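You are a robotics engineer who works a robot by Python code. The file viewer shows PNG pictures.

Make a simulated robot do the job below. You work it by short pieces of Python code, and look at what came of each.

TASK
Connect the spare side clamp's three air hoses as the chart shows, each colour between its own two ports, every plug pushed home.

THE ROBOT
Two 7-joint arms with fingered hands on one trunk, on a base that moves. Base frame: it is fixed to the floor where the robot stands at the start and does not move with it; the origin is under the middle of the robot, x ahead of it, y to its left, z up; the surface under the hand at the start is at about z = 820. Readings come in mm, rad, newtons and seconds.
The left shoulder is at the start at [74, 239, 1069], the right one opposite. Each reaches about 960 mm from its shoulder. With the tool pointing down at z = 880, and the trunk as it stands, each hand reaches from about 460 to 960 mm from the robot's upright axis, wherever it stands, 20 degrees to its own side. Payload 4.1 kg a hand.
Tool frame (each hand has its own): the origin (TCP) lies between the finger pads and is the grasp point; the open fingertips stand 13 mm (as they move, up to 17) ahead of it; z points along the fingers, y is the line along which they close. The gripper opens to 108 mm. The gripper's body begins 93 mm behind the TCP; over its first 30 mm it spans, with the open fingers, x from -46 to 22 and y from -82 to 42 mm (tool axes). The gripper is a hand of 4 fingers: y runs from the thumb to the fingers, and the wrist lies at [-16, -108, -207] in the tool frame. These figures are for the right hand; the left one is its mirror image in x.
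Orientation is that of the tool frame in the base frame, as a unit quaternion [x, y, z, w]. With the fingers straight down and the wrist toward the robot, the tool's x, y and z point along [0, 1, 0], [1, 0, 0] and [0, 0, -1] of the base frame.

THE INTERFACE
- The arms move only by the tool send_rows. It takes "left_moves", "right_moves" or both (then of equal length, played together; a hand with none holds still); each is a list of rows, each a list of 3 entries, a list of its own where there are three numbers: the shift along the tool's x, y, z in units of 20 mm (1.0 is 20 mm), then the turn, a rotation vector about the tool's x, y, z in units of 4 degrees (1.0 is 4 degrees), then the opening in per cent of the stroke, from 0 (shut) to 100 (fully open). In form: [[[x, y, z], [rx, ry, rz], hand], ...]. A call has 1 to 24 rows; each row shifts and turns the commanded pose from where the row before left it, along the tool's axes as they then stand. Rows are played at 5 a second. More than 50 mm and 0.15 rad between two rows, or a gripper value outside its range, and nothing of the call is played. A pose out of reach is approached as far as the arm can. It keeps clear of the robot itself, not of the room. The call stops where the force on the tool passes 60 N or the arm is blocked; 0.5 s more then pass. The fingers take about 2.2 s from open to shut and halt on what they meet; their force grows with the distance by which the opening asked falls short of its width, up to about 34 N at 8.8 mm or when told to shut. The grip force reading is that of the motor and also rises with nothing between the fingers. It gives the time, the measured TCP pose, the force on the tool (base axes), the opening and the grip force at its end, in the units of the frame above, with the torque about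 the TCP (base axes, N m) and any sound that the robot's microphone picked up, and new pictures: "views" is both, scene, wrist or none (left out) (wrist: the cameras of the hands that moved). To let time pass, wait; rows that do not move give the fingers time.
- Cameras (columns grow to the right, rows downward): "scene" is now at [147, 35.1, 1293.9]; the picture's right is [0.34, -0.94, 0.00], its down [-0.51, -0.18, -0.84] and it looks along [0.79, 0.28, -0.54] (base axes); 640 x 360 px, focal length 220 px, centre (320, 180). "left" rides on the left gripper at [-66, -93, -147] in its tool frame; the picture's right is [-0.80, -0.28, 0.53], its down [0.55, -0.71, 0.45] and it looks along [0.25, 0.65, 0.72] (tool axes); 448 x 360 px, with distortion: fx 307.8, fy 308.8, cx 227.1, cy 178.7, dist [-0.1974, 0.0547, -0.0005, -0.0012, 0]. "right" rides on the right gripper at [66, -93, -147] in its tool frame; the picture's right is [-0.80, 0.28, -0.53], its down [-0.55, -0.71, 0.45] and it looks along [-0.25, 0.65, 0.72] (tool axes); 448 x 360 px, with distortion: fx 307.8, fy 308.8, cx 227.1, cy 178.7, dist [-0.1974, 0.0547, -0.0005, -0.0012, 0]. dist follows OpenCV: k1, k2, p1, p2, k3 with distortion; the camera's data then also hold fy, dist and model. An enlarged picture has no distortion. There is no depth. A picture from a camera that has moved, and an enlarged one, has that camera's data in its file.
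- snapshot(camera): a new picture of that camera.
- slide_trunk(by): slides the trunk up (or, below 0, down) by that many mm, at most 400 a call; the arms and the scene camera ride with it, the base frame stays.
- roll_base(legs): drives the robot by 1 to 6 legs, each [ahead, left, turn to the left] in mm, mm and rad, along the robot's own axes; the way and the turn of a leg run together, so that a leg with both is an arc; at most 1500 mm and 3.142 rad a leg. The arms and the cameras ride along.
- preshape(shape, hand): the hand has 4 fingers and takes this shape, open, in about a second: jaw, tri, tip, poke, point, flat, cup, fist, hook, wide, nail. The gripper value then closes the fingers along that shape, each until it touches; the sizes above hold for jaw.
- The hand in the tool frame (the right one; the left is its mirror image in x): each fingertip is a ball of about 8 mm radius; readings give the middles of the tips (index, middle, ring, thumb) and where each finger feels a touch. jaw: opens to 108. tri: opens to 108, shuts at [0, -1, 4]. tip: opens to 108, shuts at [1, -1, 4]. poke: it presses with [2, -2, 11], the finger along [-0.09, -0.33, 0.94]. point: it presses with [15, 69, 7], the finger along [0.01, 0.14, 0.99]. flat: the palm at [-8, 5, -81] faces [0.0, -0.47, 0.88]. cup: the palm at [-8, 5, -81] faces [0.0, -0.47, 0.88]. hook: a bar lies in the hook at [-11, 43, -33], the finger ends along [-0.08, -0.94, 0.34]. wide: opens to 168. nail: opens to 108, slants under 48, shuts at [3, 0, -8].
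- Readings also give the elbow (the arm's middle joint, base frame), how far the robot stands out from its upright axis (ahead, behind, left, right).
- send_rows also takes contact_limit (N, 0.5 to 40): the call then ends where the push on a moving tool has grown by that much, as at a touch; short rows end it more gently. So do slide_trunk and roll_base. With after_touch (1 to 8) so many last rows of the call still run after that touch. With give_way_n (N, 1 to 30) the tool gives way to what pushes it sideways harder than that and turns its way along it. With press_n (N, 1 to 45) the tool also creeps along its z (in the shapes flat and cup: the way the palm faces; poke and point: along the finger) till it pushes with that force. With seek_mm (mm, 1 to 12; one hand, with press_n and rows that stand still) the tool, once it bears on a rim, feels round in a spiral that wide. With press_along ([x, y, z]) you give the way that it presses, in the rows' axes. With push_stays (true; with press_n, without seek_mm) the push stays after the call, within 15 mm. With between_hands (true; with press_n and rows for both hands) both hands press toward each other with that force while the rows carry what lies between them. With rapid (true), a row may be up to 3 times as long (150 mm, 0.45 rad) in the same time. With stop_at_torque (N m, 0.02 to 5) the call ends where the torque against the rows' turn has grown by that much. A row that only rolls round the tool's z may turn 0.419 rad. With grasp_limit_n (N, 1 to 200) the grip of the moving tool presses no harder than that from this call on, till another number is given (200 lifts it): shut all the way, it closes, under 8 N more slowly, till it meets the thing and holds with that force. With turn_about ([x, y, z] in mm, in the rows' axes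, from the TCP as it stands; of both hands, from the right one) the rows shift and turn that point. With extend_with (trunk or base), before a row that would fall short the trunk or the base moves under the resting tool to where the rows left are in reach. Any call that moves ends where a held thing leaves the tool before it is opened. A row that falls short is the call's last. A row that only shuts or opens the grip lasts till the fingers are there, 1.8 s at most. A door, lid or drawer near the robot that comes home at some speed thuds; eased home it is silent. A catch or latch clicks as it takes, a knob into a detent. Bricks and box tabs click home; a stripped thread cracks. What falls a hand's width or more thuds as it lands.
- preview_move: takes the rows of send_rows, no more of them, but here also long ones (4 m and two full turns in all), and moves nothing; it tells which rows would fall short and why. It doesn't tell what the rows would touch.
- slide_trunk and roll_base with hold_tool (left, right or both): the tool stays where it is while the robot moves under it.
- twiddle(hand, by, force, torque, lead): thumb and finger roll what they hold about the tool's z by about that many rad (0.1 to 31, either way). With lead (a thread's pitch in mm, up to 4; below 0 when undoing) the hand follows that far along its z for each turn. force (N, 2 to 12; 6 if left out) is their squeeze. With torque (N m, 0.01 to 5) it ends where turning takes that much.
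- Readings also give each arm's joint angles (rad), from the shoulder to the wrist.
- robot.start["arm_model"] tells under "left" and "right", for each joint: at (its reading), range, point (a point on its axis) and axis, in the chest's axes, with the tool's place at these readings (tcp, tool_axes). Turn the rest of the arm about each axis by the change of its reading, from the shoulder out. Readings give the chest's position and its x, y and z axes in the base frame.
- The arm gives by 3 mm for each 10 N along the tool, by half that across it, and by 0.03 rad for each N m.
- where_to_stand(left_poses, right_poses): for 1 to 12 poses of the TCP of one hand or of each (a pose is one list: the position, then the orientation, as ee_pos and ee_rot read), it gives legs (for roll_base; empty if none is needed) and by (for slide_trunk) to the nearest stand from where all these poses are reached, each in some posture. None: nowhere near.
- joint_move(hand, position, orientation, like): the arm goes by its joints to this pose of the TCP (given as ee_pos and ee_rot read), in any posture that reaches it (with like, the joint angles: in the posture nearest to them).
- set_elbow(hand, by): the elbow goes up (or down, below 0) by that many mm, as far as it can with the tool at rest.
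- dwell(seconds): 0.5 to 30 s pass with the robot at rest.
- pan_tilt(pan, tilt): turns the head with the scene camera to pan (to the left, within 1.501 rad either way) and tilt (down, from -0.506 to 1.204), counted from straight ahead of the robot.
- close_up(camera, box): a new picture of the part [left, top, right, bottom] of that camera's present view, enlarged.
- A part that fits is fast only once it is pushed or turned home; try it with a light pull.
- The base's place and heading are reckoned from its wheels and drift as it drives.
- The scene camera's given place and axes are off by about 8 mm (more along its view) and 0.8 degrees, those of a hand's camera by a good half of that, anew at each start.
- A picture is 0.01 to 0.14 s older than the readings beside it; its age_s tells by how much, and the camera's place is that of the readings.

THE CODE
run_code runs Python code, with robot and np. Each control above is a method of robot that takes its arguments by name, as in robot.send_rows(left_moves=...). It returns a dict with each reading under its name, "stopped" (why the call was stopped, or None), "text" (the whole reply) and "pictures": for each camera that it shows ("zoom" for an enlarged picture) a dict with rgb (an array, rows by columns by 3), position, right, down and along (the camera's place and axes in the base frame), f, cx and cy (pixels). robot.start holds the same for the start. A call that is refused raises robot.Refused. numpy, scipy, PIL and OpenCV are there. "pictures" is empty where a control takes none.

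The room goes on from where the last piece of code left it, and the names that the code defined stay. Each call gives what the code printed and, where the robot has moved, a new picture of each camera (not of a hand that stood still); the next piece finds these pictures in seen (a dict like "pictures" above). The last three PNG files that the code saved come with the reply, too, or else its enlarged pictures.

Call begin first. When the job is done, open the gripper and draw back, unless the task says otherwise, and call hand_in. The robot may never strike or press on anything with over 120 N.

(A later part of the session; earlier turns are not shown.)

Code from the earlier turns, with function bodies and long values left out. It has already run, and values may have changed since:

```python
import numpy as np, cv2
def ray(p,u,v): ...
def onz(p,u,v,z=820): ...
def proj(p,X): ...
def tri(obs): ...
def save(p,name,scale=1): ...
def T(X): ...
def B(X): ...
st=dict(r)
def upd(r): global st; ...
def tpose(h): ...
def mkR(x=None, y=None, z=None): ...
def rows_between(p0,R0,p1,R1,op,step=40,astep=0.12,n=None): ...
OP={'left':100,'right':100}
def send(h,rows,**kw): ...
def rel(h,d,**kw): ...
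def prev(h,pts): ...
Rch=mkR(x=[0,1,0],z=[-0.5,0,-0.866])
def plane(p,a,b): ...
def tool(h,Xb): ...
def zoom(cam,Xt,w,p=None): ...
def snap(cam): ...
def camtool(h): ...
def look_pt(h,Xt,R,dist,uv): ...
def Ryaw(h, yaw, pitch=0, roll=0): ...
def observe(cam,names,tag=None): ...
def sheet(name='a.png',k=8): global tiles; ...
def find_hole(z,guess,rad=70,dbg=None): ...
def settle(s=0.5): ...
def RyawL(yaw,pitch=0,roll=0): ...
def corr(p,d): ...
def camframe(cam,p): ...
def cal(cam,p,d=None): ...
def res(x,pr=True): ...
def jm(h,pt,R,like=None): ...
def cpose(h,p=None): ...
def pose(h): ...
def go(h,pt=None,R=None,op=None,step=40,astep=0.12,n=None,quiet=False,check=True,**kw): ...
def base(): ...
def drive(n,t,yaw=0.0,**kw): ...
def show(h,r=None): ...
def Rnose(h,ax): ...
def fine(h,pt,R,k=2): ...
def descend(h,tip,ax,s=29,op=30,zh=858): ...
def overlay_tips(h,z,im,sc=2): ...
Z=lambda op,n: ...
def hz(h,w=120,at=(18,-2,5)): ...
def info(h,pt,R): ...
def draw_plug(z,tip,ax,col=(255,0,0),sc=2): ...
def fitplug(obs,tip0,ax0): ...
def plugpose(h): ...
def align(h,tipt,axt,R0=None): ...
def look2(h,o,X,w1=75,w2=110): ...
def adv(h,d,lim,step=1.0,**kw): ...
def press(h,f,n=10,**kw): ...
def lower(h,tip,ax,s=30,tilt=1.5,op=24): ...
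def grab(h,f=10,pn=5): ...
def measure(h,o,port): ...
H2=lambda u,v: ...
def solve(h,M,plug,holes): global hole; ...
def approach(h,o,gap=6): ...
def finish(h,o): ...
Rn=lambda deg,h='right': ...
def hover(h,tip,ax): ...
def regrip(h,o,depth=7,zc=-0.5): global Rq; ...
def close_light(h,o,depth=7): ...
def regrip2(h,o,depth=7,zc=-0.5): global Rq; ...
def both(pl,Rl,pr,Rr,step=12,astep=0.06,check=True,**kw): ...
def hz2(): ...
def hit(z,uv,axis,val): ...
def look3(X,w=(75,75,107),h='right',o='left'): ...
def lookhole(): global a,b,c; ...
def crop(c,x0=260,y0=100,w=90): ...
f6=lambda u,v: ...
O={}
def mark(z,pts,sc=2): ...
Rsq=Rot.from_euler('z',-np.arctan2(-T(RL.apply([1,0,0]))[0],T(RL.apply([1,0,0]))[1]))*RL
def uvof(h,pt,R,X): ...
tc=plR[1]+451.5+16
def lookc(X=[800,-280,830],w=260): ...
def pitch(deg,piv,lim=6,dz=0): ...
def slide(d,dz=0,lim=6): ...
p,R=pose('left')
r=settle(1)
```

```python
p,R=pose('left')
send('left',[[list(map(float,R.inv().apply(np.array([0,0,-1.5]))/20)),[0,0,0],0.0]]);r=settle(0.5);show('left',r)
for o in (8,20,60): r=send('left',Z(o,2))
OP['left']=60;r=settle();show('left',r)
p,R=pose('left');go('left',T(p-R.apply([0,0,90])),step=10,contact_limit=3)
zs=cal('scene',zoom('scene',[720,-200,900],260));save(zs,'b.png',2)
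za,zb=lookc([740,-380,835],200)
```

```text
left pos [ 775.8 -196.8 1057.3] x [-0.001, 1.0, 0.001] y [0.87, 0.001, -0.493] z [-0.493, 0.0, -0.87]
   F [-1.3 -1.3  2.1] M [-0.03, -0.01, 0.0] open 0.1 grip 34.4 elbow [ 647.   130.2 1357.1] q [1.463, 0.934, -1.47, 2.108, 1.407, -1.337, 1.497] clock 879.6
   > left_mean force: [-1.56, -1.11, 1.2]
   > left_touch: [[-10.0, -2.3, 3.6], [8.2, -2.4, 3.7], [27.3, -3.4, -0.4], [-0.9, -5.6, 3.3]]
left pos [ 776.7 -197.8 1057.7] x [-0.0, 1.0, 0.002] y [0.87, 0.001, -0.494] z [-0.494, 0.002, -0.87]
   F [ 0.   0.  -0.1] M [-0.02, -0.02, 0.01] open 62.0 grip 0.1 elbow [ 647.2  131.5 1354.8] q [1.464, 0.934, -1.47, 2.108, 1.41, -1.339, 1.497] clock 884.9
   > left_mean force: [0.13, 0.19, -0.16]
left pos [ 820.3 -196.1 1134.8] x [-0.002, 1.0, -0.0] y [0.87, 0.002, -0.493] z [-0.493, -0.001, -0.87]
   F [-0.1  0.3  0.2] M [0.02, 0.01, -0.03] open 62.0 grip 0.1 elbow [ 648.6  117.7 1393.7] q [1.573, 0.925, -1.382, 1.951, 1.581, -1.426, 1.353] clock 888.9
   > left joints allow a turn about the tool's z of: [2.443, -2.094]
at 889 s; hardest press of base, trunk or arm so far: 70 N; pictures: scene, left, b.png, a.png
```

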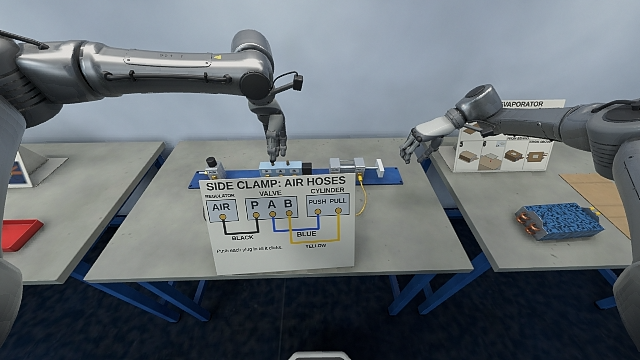

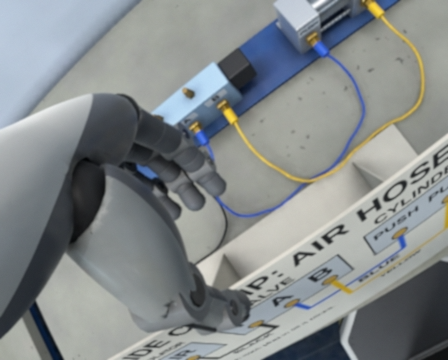

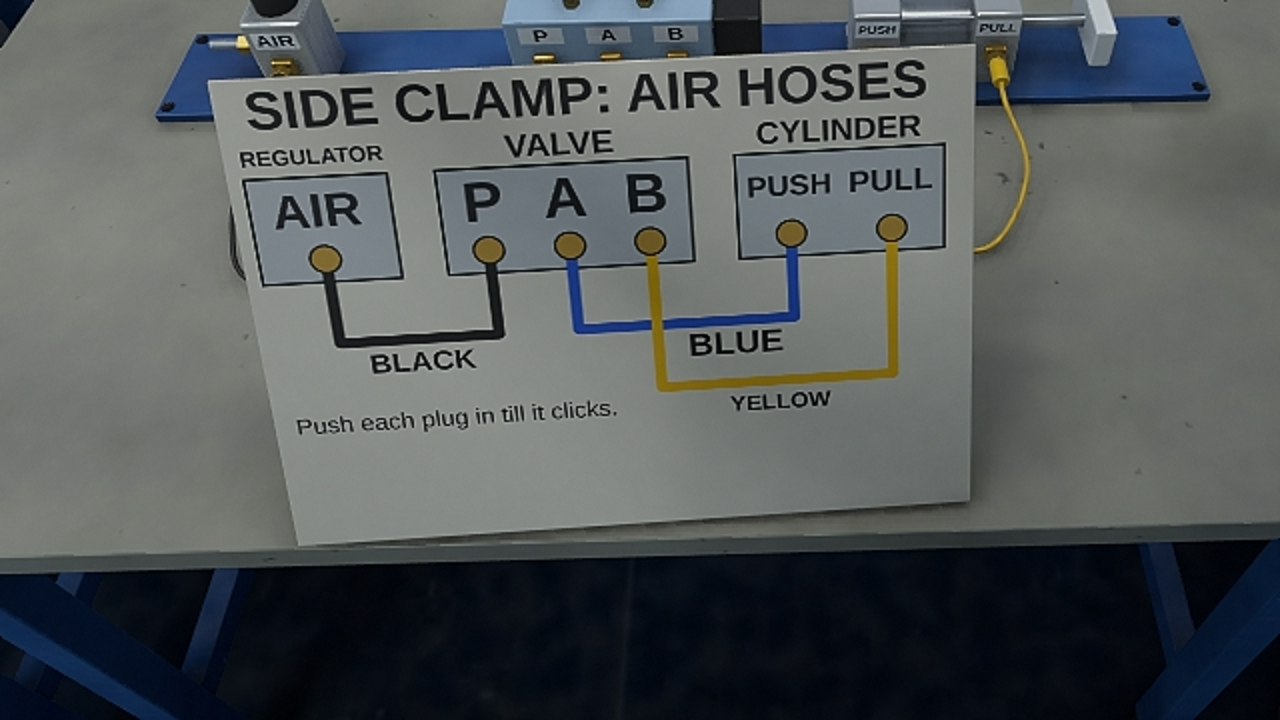

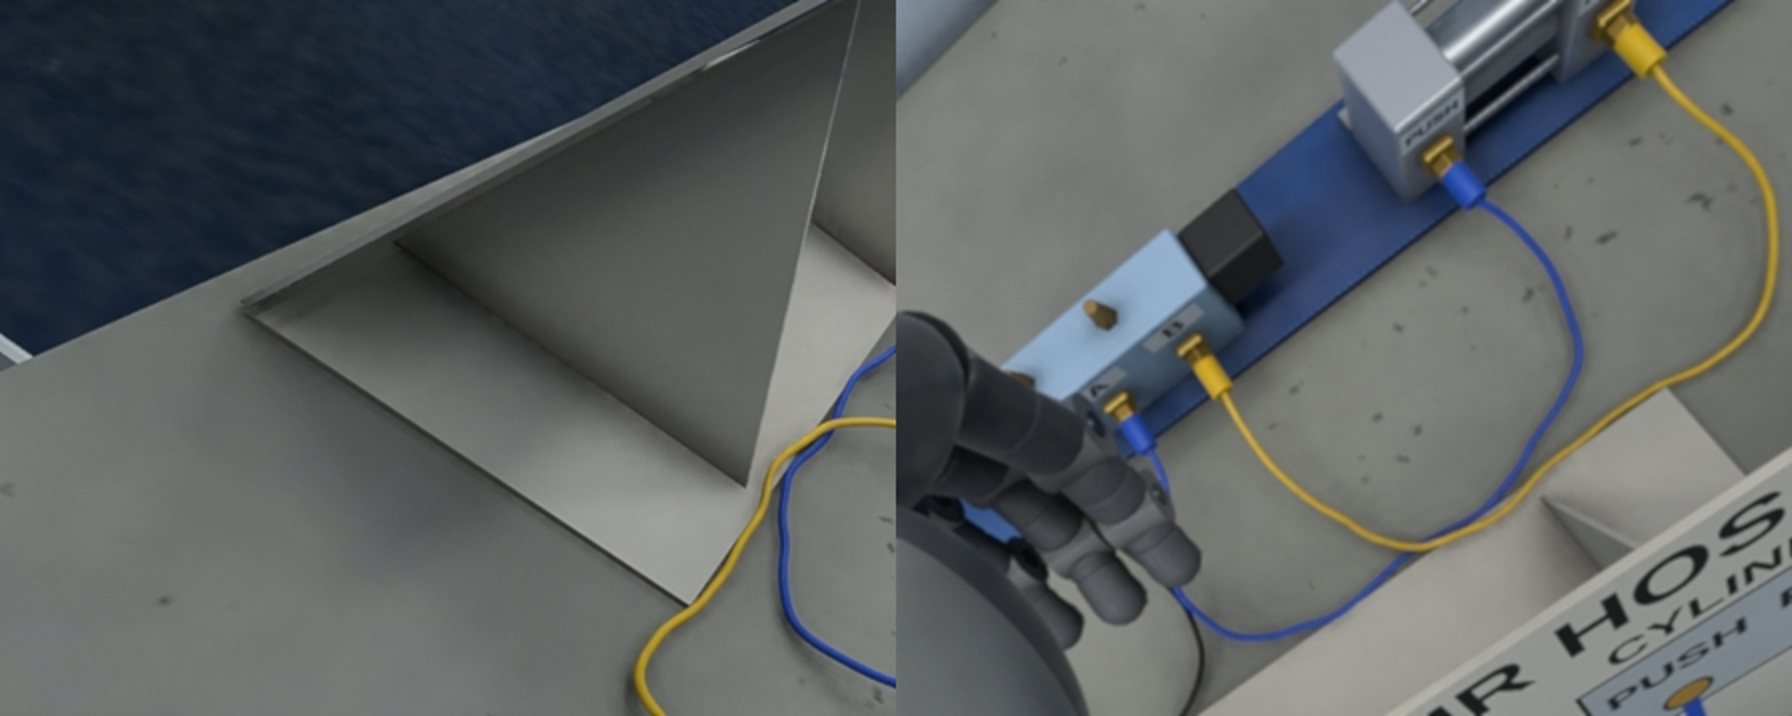

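```python
def chartpos(zs,bl,br,pl,pr):
    Q={k:T(onz(zs,*H2(*uv),zz)) for k,uv,zz in [('BL',bl,823),('BR',br,823),('pL',pl,829),('pR',pr,829)]}
    def relp(Q,kl,kr):
        e=Q[kl]-Q[kr];e[2]=0;e/=np.linalg.norm(e);f=np.array([e[1],-e[0],0]);c=(Q[kl]+Q[kr])/2
        return [np.array([(Q[k]-c)@f,(Q[k]-c)@e]) for k in('BL','BR')]
    now=relp(Q,'pL','pR');org=relp(O,'plateL','plateR');print(Q);print('off original: BL',now[0]-org[0],'BR',now[1]-org[1]);return Q
Q=chartpos(zs,(298,545),(969,501),(156,118),(1210,96))
go('left',[820,-196,1180],step=15,quiet=True)
r=drive(130,-330)
ang=np.radians(35);Rp=mkR(x=[0,1,0],z=[np.sin(ang),0,-np.cos(ang)])
p0,R0=pose('left');W=[(B([600,-180,1150]),mkR(x=[0,1,0],z=[0,0,-1])),(B([590,-180,1000]),Rp),(B([620,-180,858]),Rp),(B([770,-180,858]),Rp)]
rows=[];pp,RR=p0,R0
for p1,R1 in W: rows+=rows_between(pp,RR,p1,R1,0,n=5);pp,RR=p1,R1
print(robot.preview_move(left_moves=rows)['text'])
```

```text
{'BL': array([626.1,   6. , 823. ]), 'BR': array([ 650.5, -416.7,  823. ]), 'pL': array([978.2, 233.9, 829. ]), 'pR': array([ 997.1, -664.1,  829. ])}
off original: BL [-127.6    0.3] BR [-112.7    2.5]
base [127.742, -331.768, 0.001] None chest [ 135.1 -333.1 1309.3]
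left hand would fall short: row 4, 5, 6, 7, 8, 9, 10, 11, 12, 13, 14, 15 (row 4: joint 4, 6 at its end (1 is at the shoulder); short by 6.0 mm and 0.017 rad; another posture of the arm reaches the last pose; with extend_with the robot looks for a place from which the rows are in reach)
left fingertips at the last pose, as now bent (base frame): [[816.0, 133.0, 877.0], [809.0, 150.0, 877.0], [801.0, 166.0, 881.0], [750.0, 119.0, 832.0]]
at 892 s; hardest press of base, trunk or arm so far: 70 N; pictures: scene, right, left
```

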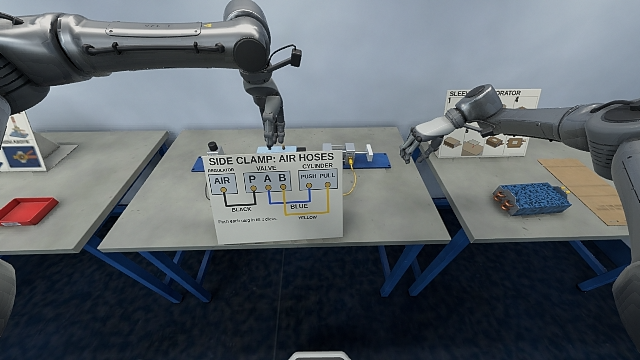

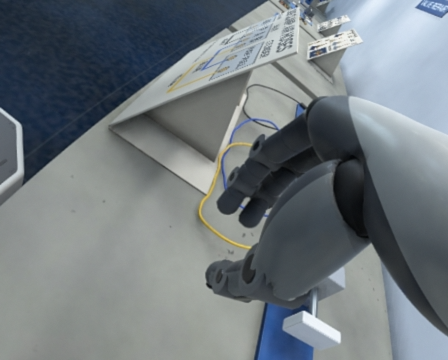

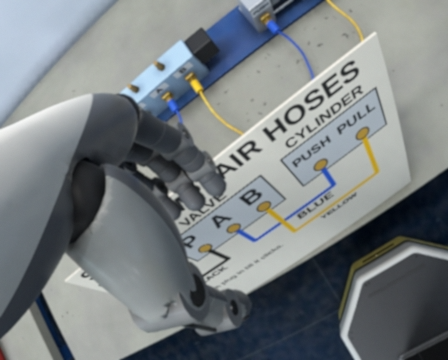

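```python
for dn_,dt_,a_ in [(130,0,35),(130,-60,35),(130,60,35),(200,0,35),(130,0,20),(80,0,15)]:
    ang=np.radians(a_);Rp=mkR(x=[0,1,0],z=[np.sin(ang),0,-np.cos(ang)]);o=np.array([dn_,dt_,0])
    W=[(B(o+[600,-180,1150]),mkR(x=[0,1,0],z=[0,0,-1])),(B(o+[590,-180,1000]),Rp),(B(o+[620,-180,858]),Rp),(B(o+[770,-180,858]),Rp)]
    rows=[];pp,RR=p0,R0
    for p1,R1 in W: rows+=rows_between(pp,RR,p1,R1,0,n=5);pp,RR=p1,R1
    print(dn_,dt_,a_,robot.preview_move(left_moves=rows)['text'][:200])
```

```text
130 0 35 every row is in reach
left fingertips at the last pose, as now bent (base frame): [[936.0, 182.0, 877.0], [929.0, 200.0, 877.0], [921.0, 216.0, 881.0], [870.0, 169.0, 833.0]]
130 -60 35 every row is in reach
left fingertips at the last pose, as now bent (base frame): [[959.0, 127.0, 877.0], [952.0, 144.0, 877.0], [944.0, 161.0, 881.0], [893.0, 113.0, 833.0]]
130 60 35 every row is in reach
left fingertips at the last pose, as now bent (base frame): [[913.0, 238.0, 877.0], [906.0, 255.0, 877.0], [898.0, 271.0, 881.0], [847.0, 224.0, 833.0]]
200 0 35 every row is in reach
left fingertips at the last pose, as now bent (base frame): [[1001.0, 209.0, 877.0], [994.0, 226.0, 877.0], [986.0, 242.0, 881.0], [935.0, 195.0, 833.0]]
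130 0 20 every row is in reach
left fingertips at the last pose, as now bent (base frame): [[940.0, 184.0, 867.0], [933.0, 201.0, 867.0], [925.0, 218.0, 871.0], [865.0, 167.0, 841.0]]
80 0 15 every row is in reach
left fingertips at the last pose, as now bent (base frame): [[894.0, 165.0, 863.0], [887.0, 183.0, 863.0], [880.0, 199.0, 868.0], [818.0, 147.0, 844.0]]
at 892 s; hardest press of base, trunk or arm so far: 70 N; pictures: scene
```

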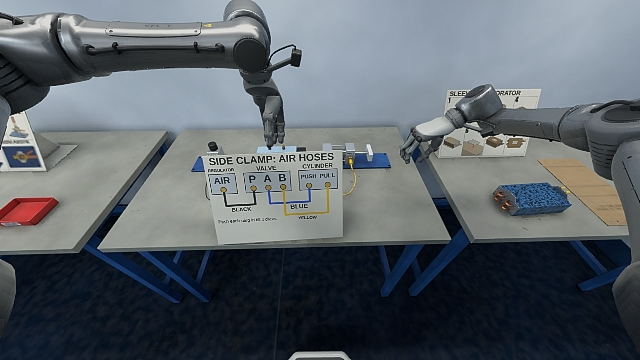

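```python
r=drive(0,-330)
ang=np.radians(30);Rp=mkR(x=[0,1,0],z=[np.sin(ang),0,-np.cos(ang)])
go('left',[595,-185,1150],mkR(x=[0,1,0],z=[0,0,-1]),step=20,astep=0.08,op=3,quiet=True)
go('left',[585,-185,1000],Rp,step=20,astep=0.08,quiet=True)
go('left',[600,-185,858],Rp,step=12,contact_limit=3);r=settle(1);show('left',r);print(st['left_fingertips'])
zs=cal('scene',zoom('scene',[720,-200,900],220));save(zs,'b.png',2)
```

```text
base [-6.398, -328.796, -0.004] None chest [  -0.2 -330.9 1308.8]
left pos [ 598.9 -185.6  859.1] x [-0.005, 1.0, 0.0] y [0.868, 0.004, 0.496] z [0.496, 0.003, -0.868]
   F [-0.2 -0.2  0.4] M [-0.01, -0.02, -0.01] open 3.5 grip 0.0 elbow [ 343.9  125.7 1131.9] q [0.866, 0.801, -1.777, 1.864, -0.443, -1.337, 2.11] clock 903.9
   > left joints allow a turn about the tool's z of: [6.109, -2.094]
left pos [ 598.9 -185.4  859.4] x [-0.005, 1.0, 0.0] y [0.868, 0.004, 0.496] z [0.496, 0.003, -0.868]
   F [ 0.3  0.8 -0.2] M [-0.0, -0.01, 0.0] open 3.5 grip 0.0 elbow [ 348.6  123.7 1134.3] q [0.866, 0.803, -1.777, 1.866, -0.443, -1.339, 2.11] clock 904.9
   > left_mean force: [0.02, 0.25, -0.07]
[[-9.5, 8.4, 5.2], [10.7, 10.2, 3.7], [27.9, 9.7, 0.1], [-1.4, -10.2, 3.5]]
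at 905 s; hardest press of base, trunk or arm so far: 70 N; pictures: scene, right, left, b.png
```

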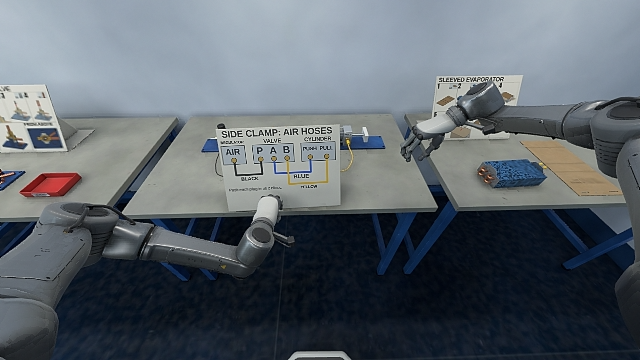

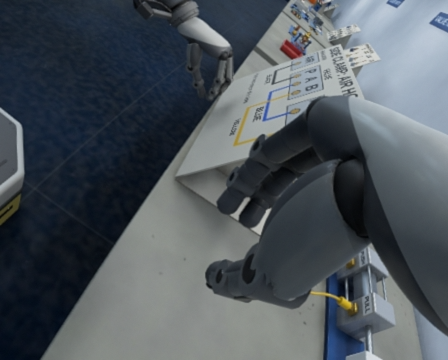

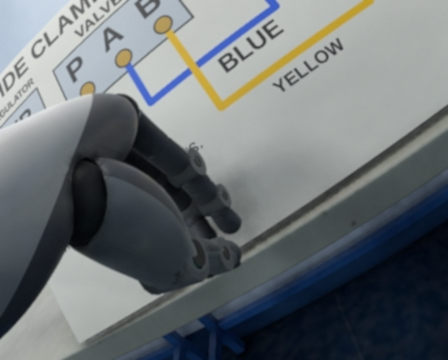

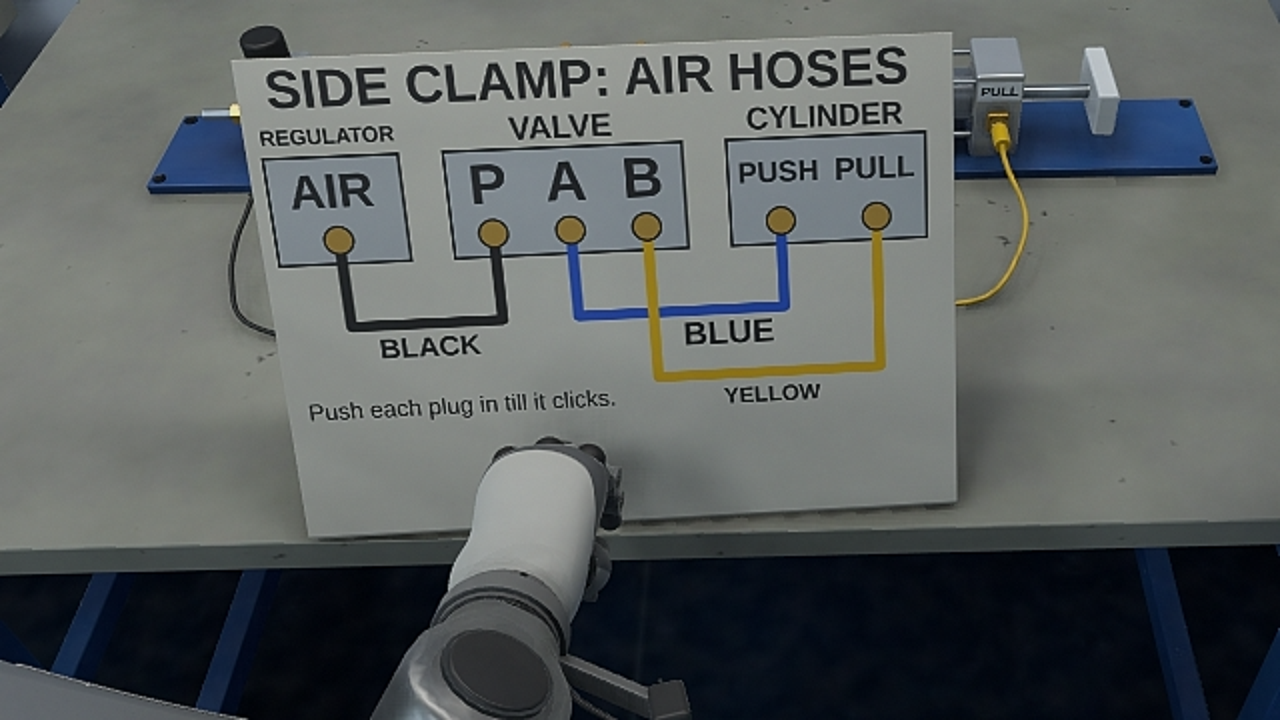

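```python
Q=chartpos(zs,(308,537),(956,501),(147,188),(1218,166))
go('left',[690,-187,856],Rp,step=4,contact_limit=7);r=settle(1);show('left',r)
zs=cal('scene',zoom('scene',[740,-200,900],220));save(zs,'b.png',2)
```

```text
{'BL': array([623.8,   5.7, 823. ]), 'BR': array([ 649.2, -416.4,  823. ]), 'pL': array([974.3, 234.1, 829. ]), 'pR': array([ 996.8, -664.5,  829. ])}
off original: BL [-126.9    1.5] BR [-112.7    4.3]
left pos [ 690.8 -189.7  857.4] x [0.003, 1.0, -0.002] y [0.864, -0.001, 0.504] z [0.504, -0.003, -0.864]
   F [-1.5 -1.   1.8] M [0.01, -0.01, -0.05] open 3.0 grip 0.0 elbow [ 377.2   97.8 1144.9] q [0.958, 0.738, -1.751, 1.613, -0.361, -1.126, 2.145] clock 910.0
   > left_touch: [[-3.8, 10.8, 12.2], -, -, -]
   > left joints allow a turn about the tool's z of: [1.047, -2.618]
left pos [ 690.6 -189.3  857.2] x [0.003, 1.0, -0.002] y [0.864, -0.002, 0.504] z [0.504, -0.003, -0.864]
   F [-1.2  0.6  1.3] M [-0.02, 0.04, -0.05] open 4.0 grip 0.1 elbow [ 377.2   97.8 1144.9] q [0.958, 0.738, -1.751, 1.613, -0.363, -1.126, 2.145] clock 911.0
   > left_mean force: [-1.31, -0.87, 1.43]
   > left_touch: [[-5.3, 11.4, 13.7], -, -, -]
at 911 s; hardest press of base, trunk or arm so far: 70 N; pictures: scene, left, b.png
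```

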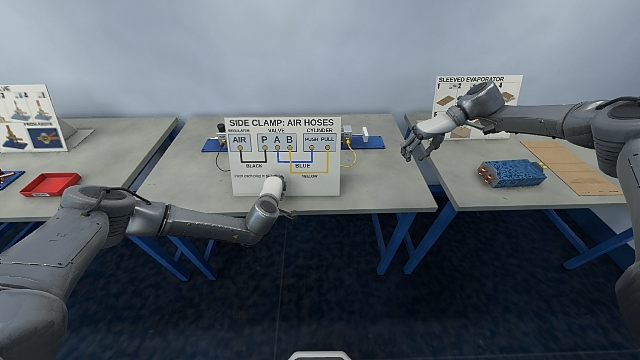

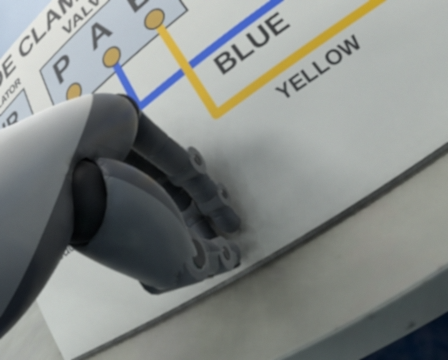

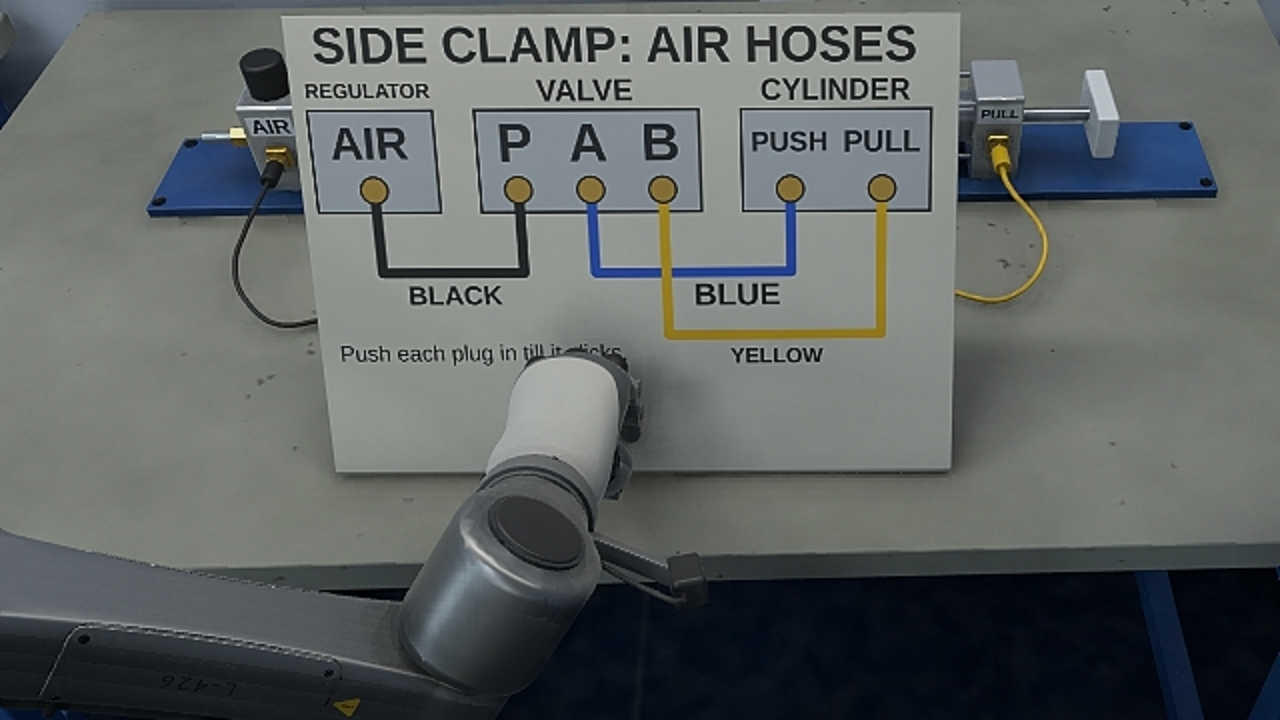

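```python
Q=chartpos(zs,(336,472),(951,470),(147,211),(1218,189))
go('left',[684,-189,857],Rp,step=4,quiet=True);go('left',[684,-201,857],Rp,step=6,quiet=True)
go('left',[738,-201,856],Rp,step=4,contact_limit=7);r=settle(1);show('left',r)
zs=cal('scene',zoom('scene',[790,-200,900],220));save(zs,'b.png',2)
```

```text
{'BL': array([697. ,   6.6, 823. ]), 'BR': array([ 695.2, -416.3,  823. ]), 'pL': array([973.9, 233.8, 829. ]), 'pR': array([ 996.3, -664.3,  829. ])}
off original: BL [-53.3   0.5] BR [-66.2   3.2]
left pos [ 736.9 -202.1  856.1] x [0.005, 1.0, -0.01] y [0.865, 0.0, 0.502] z [0.502, -0.011, -0.865]
   F [-1.4  0.3  1.6] M [-0.05, -0.02, -0.02] open 2.4 grip 0.0 elbow [ 391.3   70.7 1144.2] q [0.991, 0.668, -1.73, 1.454, -0.321, -1.021, 2.149] clock 916.1
   > left_touch: [[-4.9, 12.0, 12.7], -, -, -]
   > left joints allow a turn about the tool's z of: [6.109, -2.618]
left pos [ 736.8 -202.2  855.3] x [0.005, 1.0, -0.006] y [0.865, -0.001, 0.501] z [0.501, -0.008, -0.865]
   F [-1.6 -0.7  1.2] M [0.01, -0.0, -0.04] open 3.2 grip 0.1 elbow [ 391.3   70.7 1144.2] q [0.991, 0.667, -1.728, 1.452, -0.321, -1.019, 2.147] clock 917.1
   > left_mean force: [-1.99, -0.57, 1.74]
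   > left_touch: [[-4.4, 10.9, 13.7], -, -, -]
at 917 s; hardest press of base, trunk or arm so far: 70 N; pictures: scene, left, b.png
```

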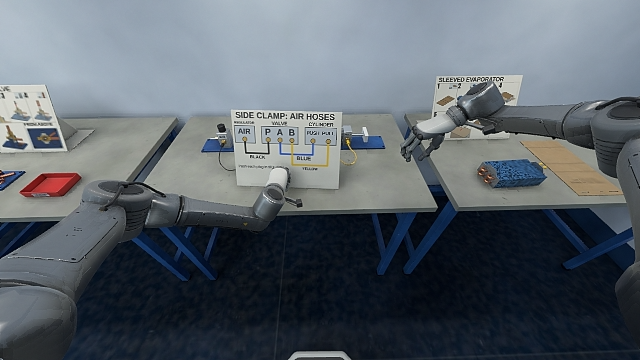

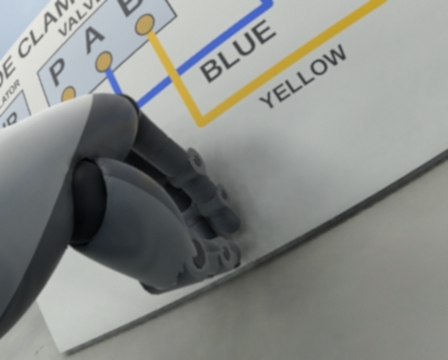

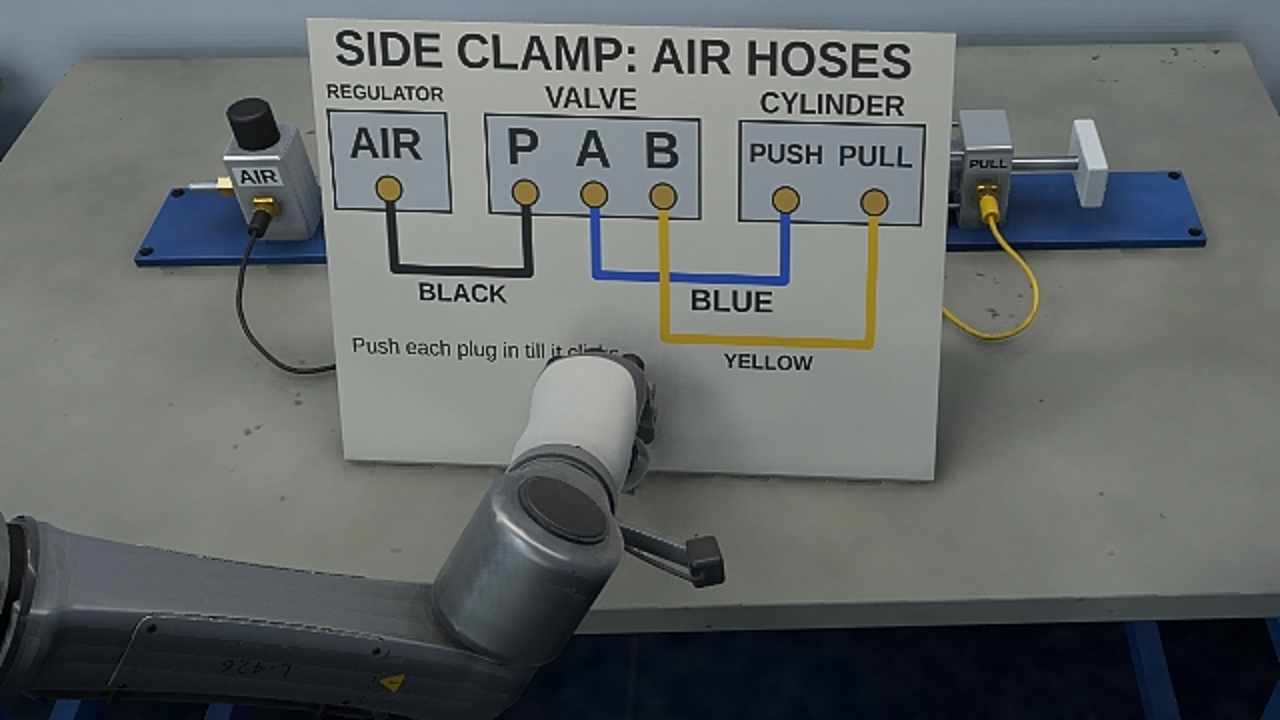

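```python
Q=chartpos(zs,(344,460),(934,480),(134,261),(1207,240))
go('left',[712,-202,858],Rp,step=5,quiet=True);settle(2)
zs=cal('scene',zoom('scene',[790,-200,900],220));save(zs,'b.png',2)
```

```text
{'BL': array([754.8,   7. , 823. ]), 'BR': array([ 732.1, -415. ,  823. ]), 'pL': array([974., 234., 829.]), 'pR': array([ 994.6, -663.9,  829. ])}
off original: BL [ 4.9 -1.3] BR [-28.1   2.8]
at 921 s; hardest press of base, trunk or arm so far: 70 N; pictures: scene, left, b.png
```

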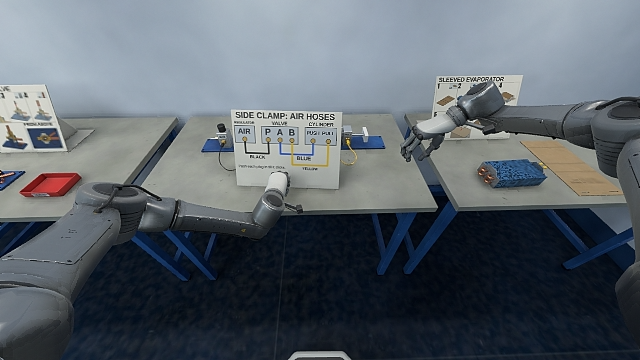

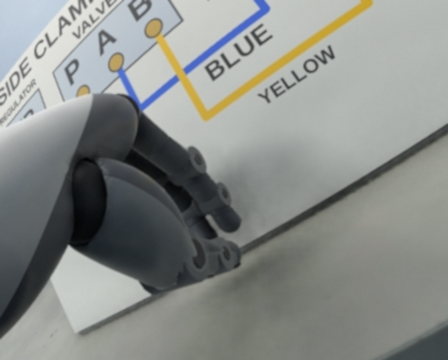

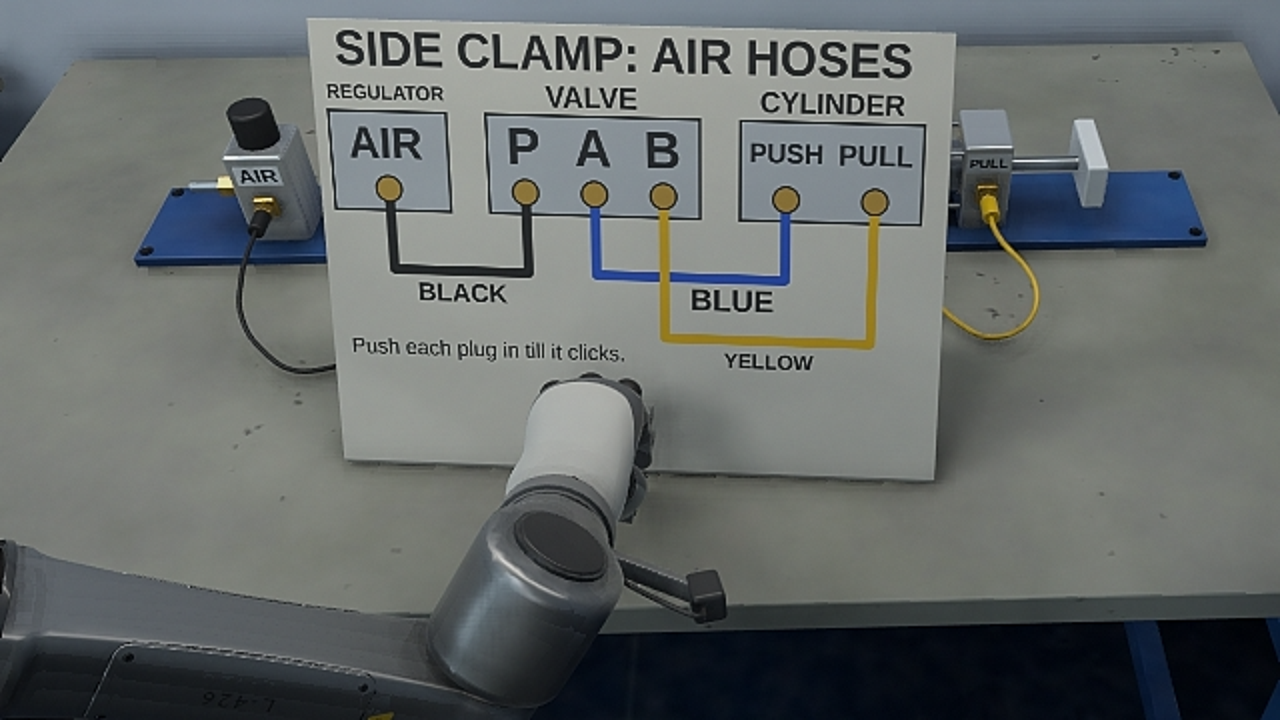

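```python
go('left',[700,-202,858],Rp,step=6,quiet=True)
go('left',[700,-375,858],Rp,step=15,contact_limit=3,quiet=True)
go('left',[742,-375,856],Rp,step=3,contact_limit=6);r=settle(1);show('left',r)
go('left',[660,-360,890],Rp,step=10,quiet=True)
go('left',[560,-100,1000],Rp,step=25,op=60,quiet=True);settle(1)
zs=cal('scene',zoom('scene',[790,-200,900],220));save(zs,'b.png',2)
```

```text
left pos [ 741.4 -373.9  856.3] x [0.003, 1.0, 0.005] y [0.867, -0.005, 0.498] z [0.498, 0.002, -0.867]
   F [-2.7 -0.3  0.5] M [0.0, -0.04, 0.0] open 2.8 grip 0.0 elbow [ 415.9  -69.9 1115.2] q [1.052, 0.284, -1.705, 1.215, -0.162, -1.138, 2.033] clock 932.4
   > left_touch: [[-5.3, 11.0, 13.0], -, -, -]
   > left joints allow a turn about the tool's z of: [2.443, -1.396]
left pos [ 741.3 -374.   856.1] x [0.003, 1.0, 0.005] y [0.867, -0.005, 0.498] z [0.498, 0.002, -0.867]
   F [-0.9 -1.   1.2] M [0.02, -0.02, 0.0] open 2.9 grip 0.1 elbow [ 415.9  -69.9 1115.2] q [1.052, 0.284, -1.705, 1.215, -0.164, -1.138, 2.033] clock 933.4
   > left_mean force: [-1.08, -0.34, 0.81]
   > left_touch: [[-5.4, 11.8, 12.6], -, -, -]
at 940 s; hardest press of base, trunk or arm so far: 70 N; pictures: scene, left, b.png
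```

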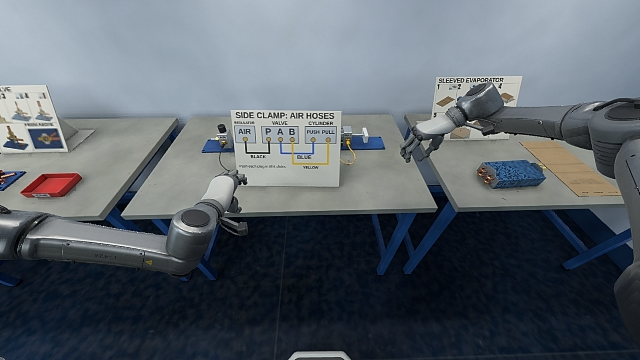

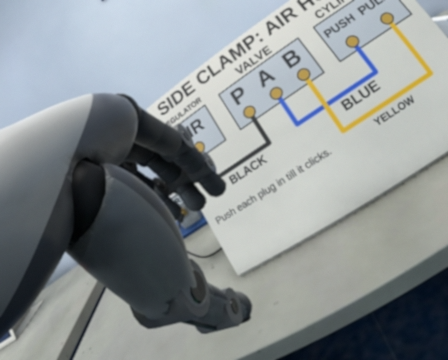

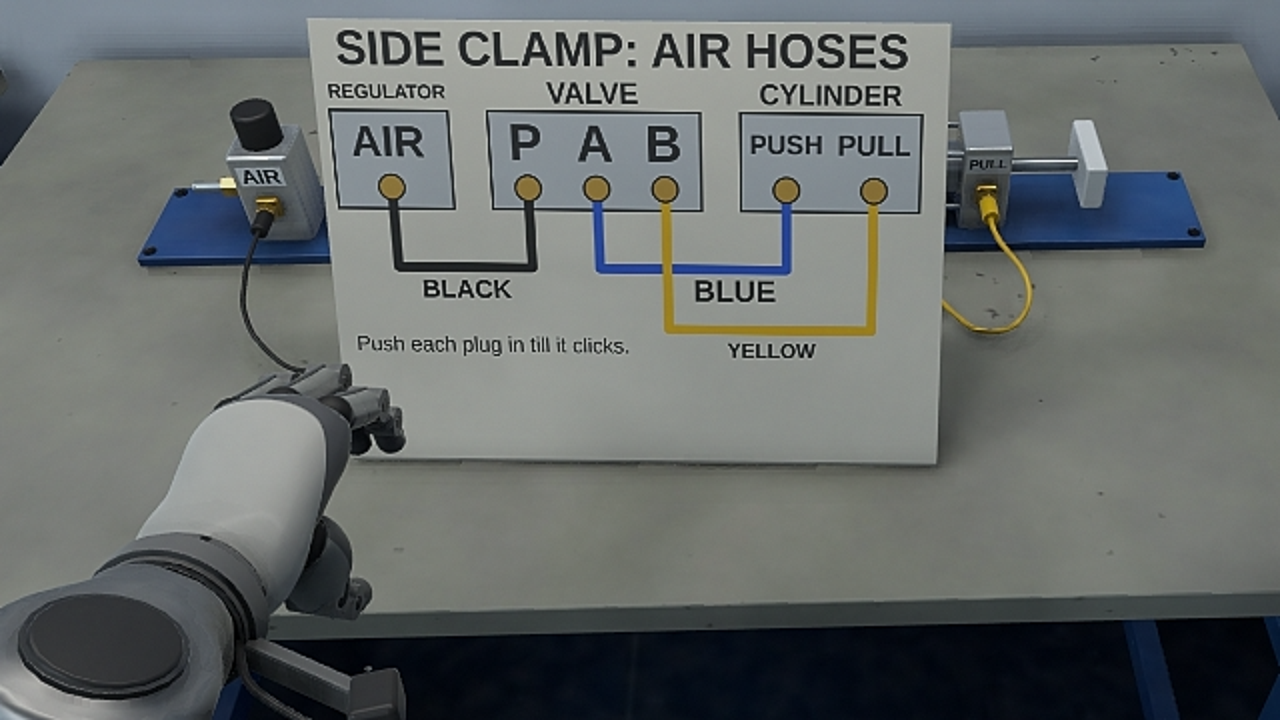

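```python
Q=chartpos(zs,(349,459),(937,464),(138,261),(1205,241))
go('left',[640,20,1240],Rch,step=25,astep=0.08,quiet=True)
pr=tpose('right')[0];go('right',pr+[0,0,110],step=20,quiet=True)
print(tpose('left')[0],tpose('right')[0],T(st['left_elbow']),T(st['right_elbow']))
r=drive(290,-330)
print(tpose('left')[0],tpose('right')[0])
```

```text
{'BL': array([754.9,   5.5, 823. ]), 'BR': array([ 746.7, -418.1,  823. ]), 'pL': array([973.3, 233.3, 829. ]), 'pR': array([ 993.5, -663. ,  829. ])}
off original: BL [ 5.7 -3. ] BR [-12.6  -0.8]
[ 642.2   20.6 1240.8] [ 686.  -646.  1138.6] [ 327.3  167.6 1469.9] [ 375.7 -813.2 1375.2]
base [296.65, -326.281, 0.005] None chest [ 300.9 -329.1 1301.4]
[ 934.8   27.  1240.9] [ 986.9 -638.4 1138.6]
at 948 s; hardest press of base, trunk or arm so far: 70 N; pictures: scene, right, left
```

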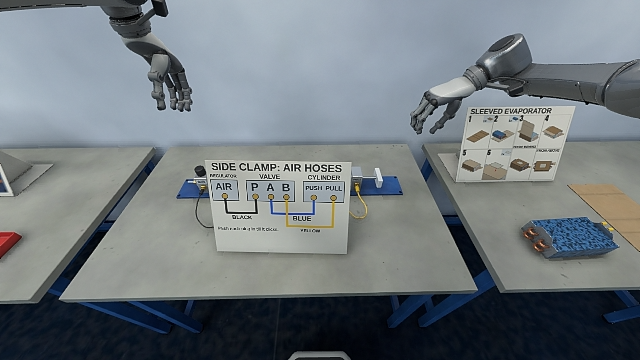

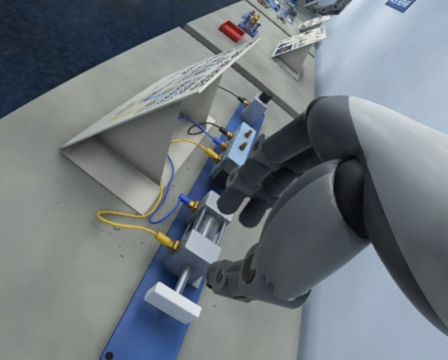

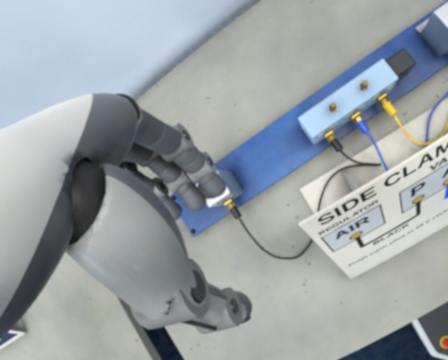

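```python
za=cal('right',robot.close_up(camera='right',box=[85,80,295,249])['pictures']['zoom'])
zb=cal('left',robot.close_up(camera='left',box=[290,60,448,187])['pictures']['zoom'])
zc_=cal('right',zoom('right',[985,-130,872],80));zd=cal('right',zoom('right',[985,-420,872],100))
ze=cal('left',zoom('left',[980,122,872],75));zf=cal('left',zoom('left',[980,-150,872],90))
save(np.hstack([za['rgb'],cv2.resize(np.asarray(zb['rgb']),za['rgb'].shape[1::-1])]),'a.png',2)
rs=lambda z:cv2.resize(np.asarray(z['rgb']),(448,360))
save(np.vstack([np.hstack([rs(zc_),rs(zd)]),np.hstack([rs(ze),rs(zf)])]),'b.png',1.6)
```

```text
at 948 s; hardest press of base, trunk or arm so far: 70 N; pictures: a.png, b.png
```

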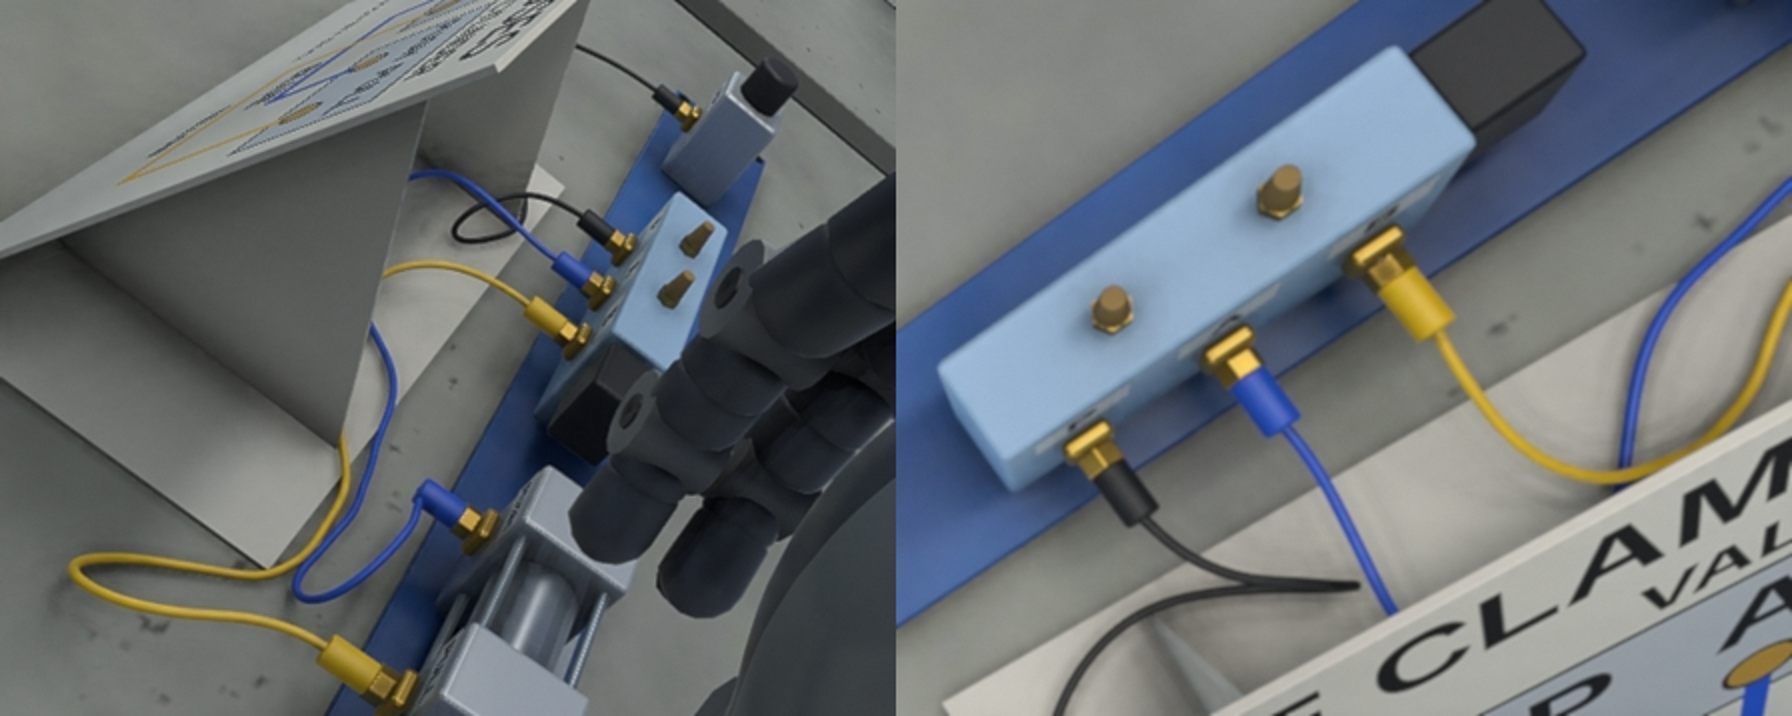

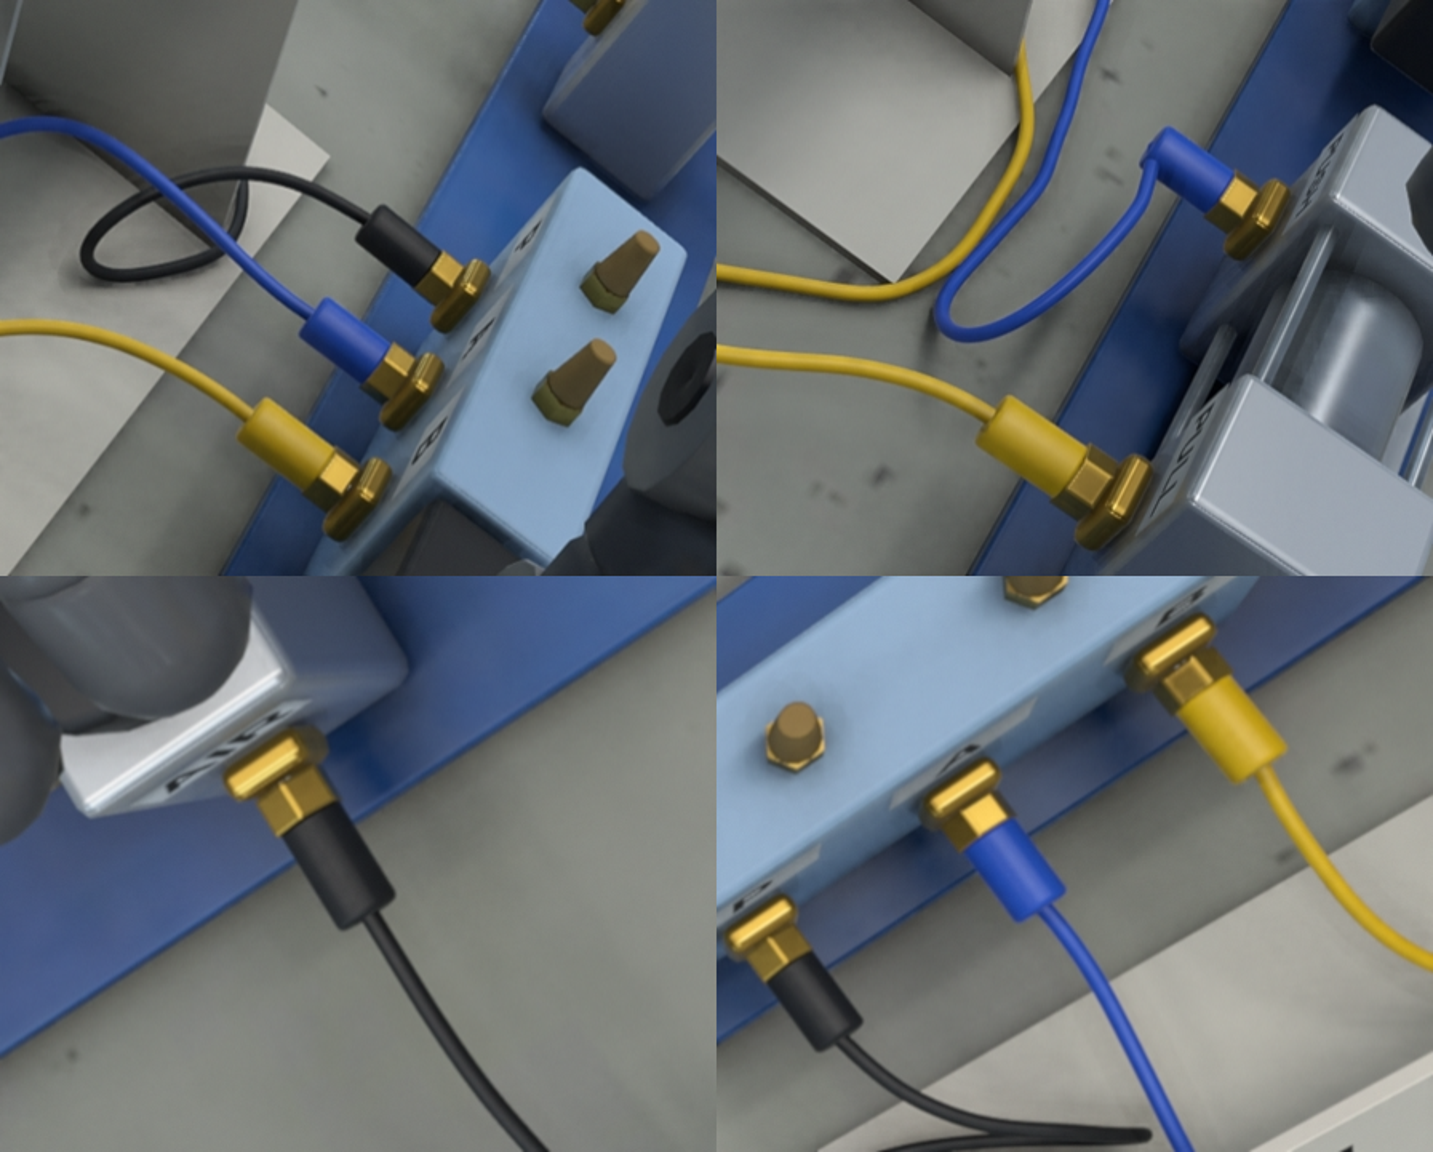

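```python
go('left',[960,-200,1240],step=20,quiet=True);settle()
zb=cal('left',zoom('left',[940,-400,850],200));save(zb,'a.png',2)
```

```text
at 952 s; hardest press of base, trunk or arm so far: 70 N; pictures: scene, left, a.png
```

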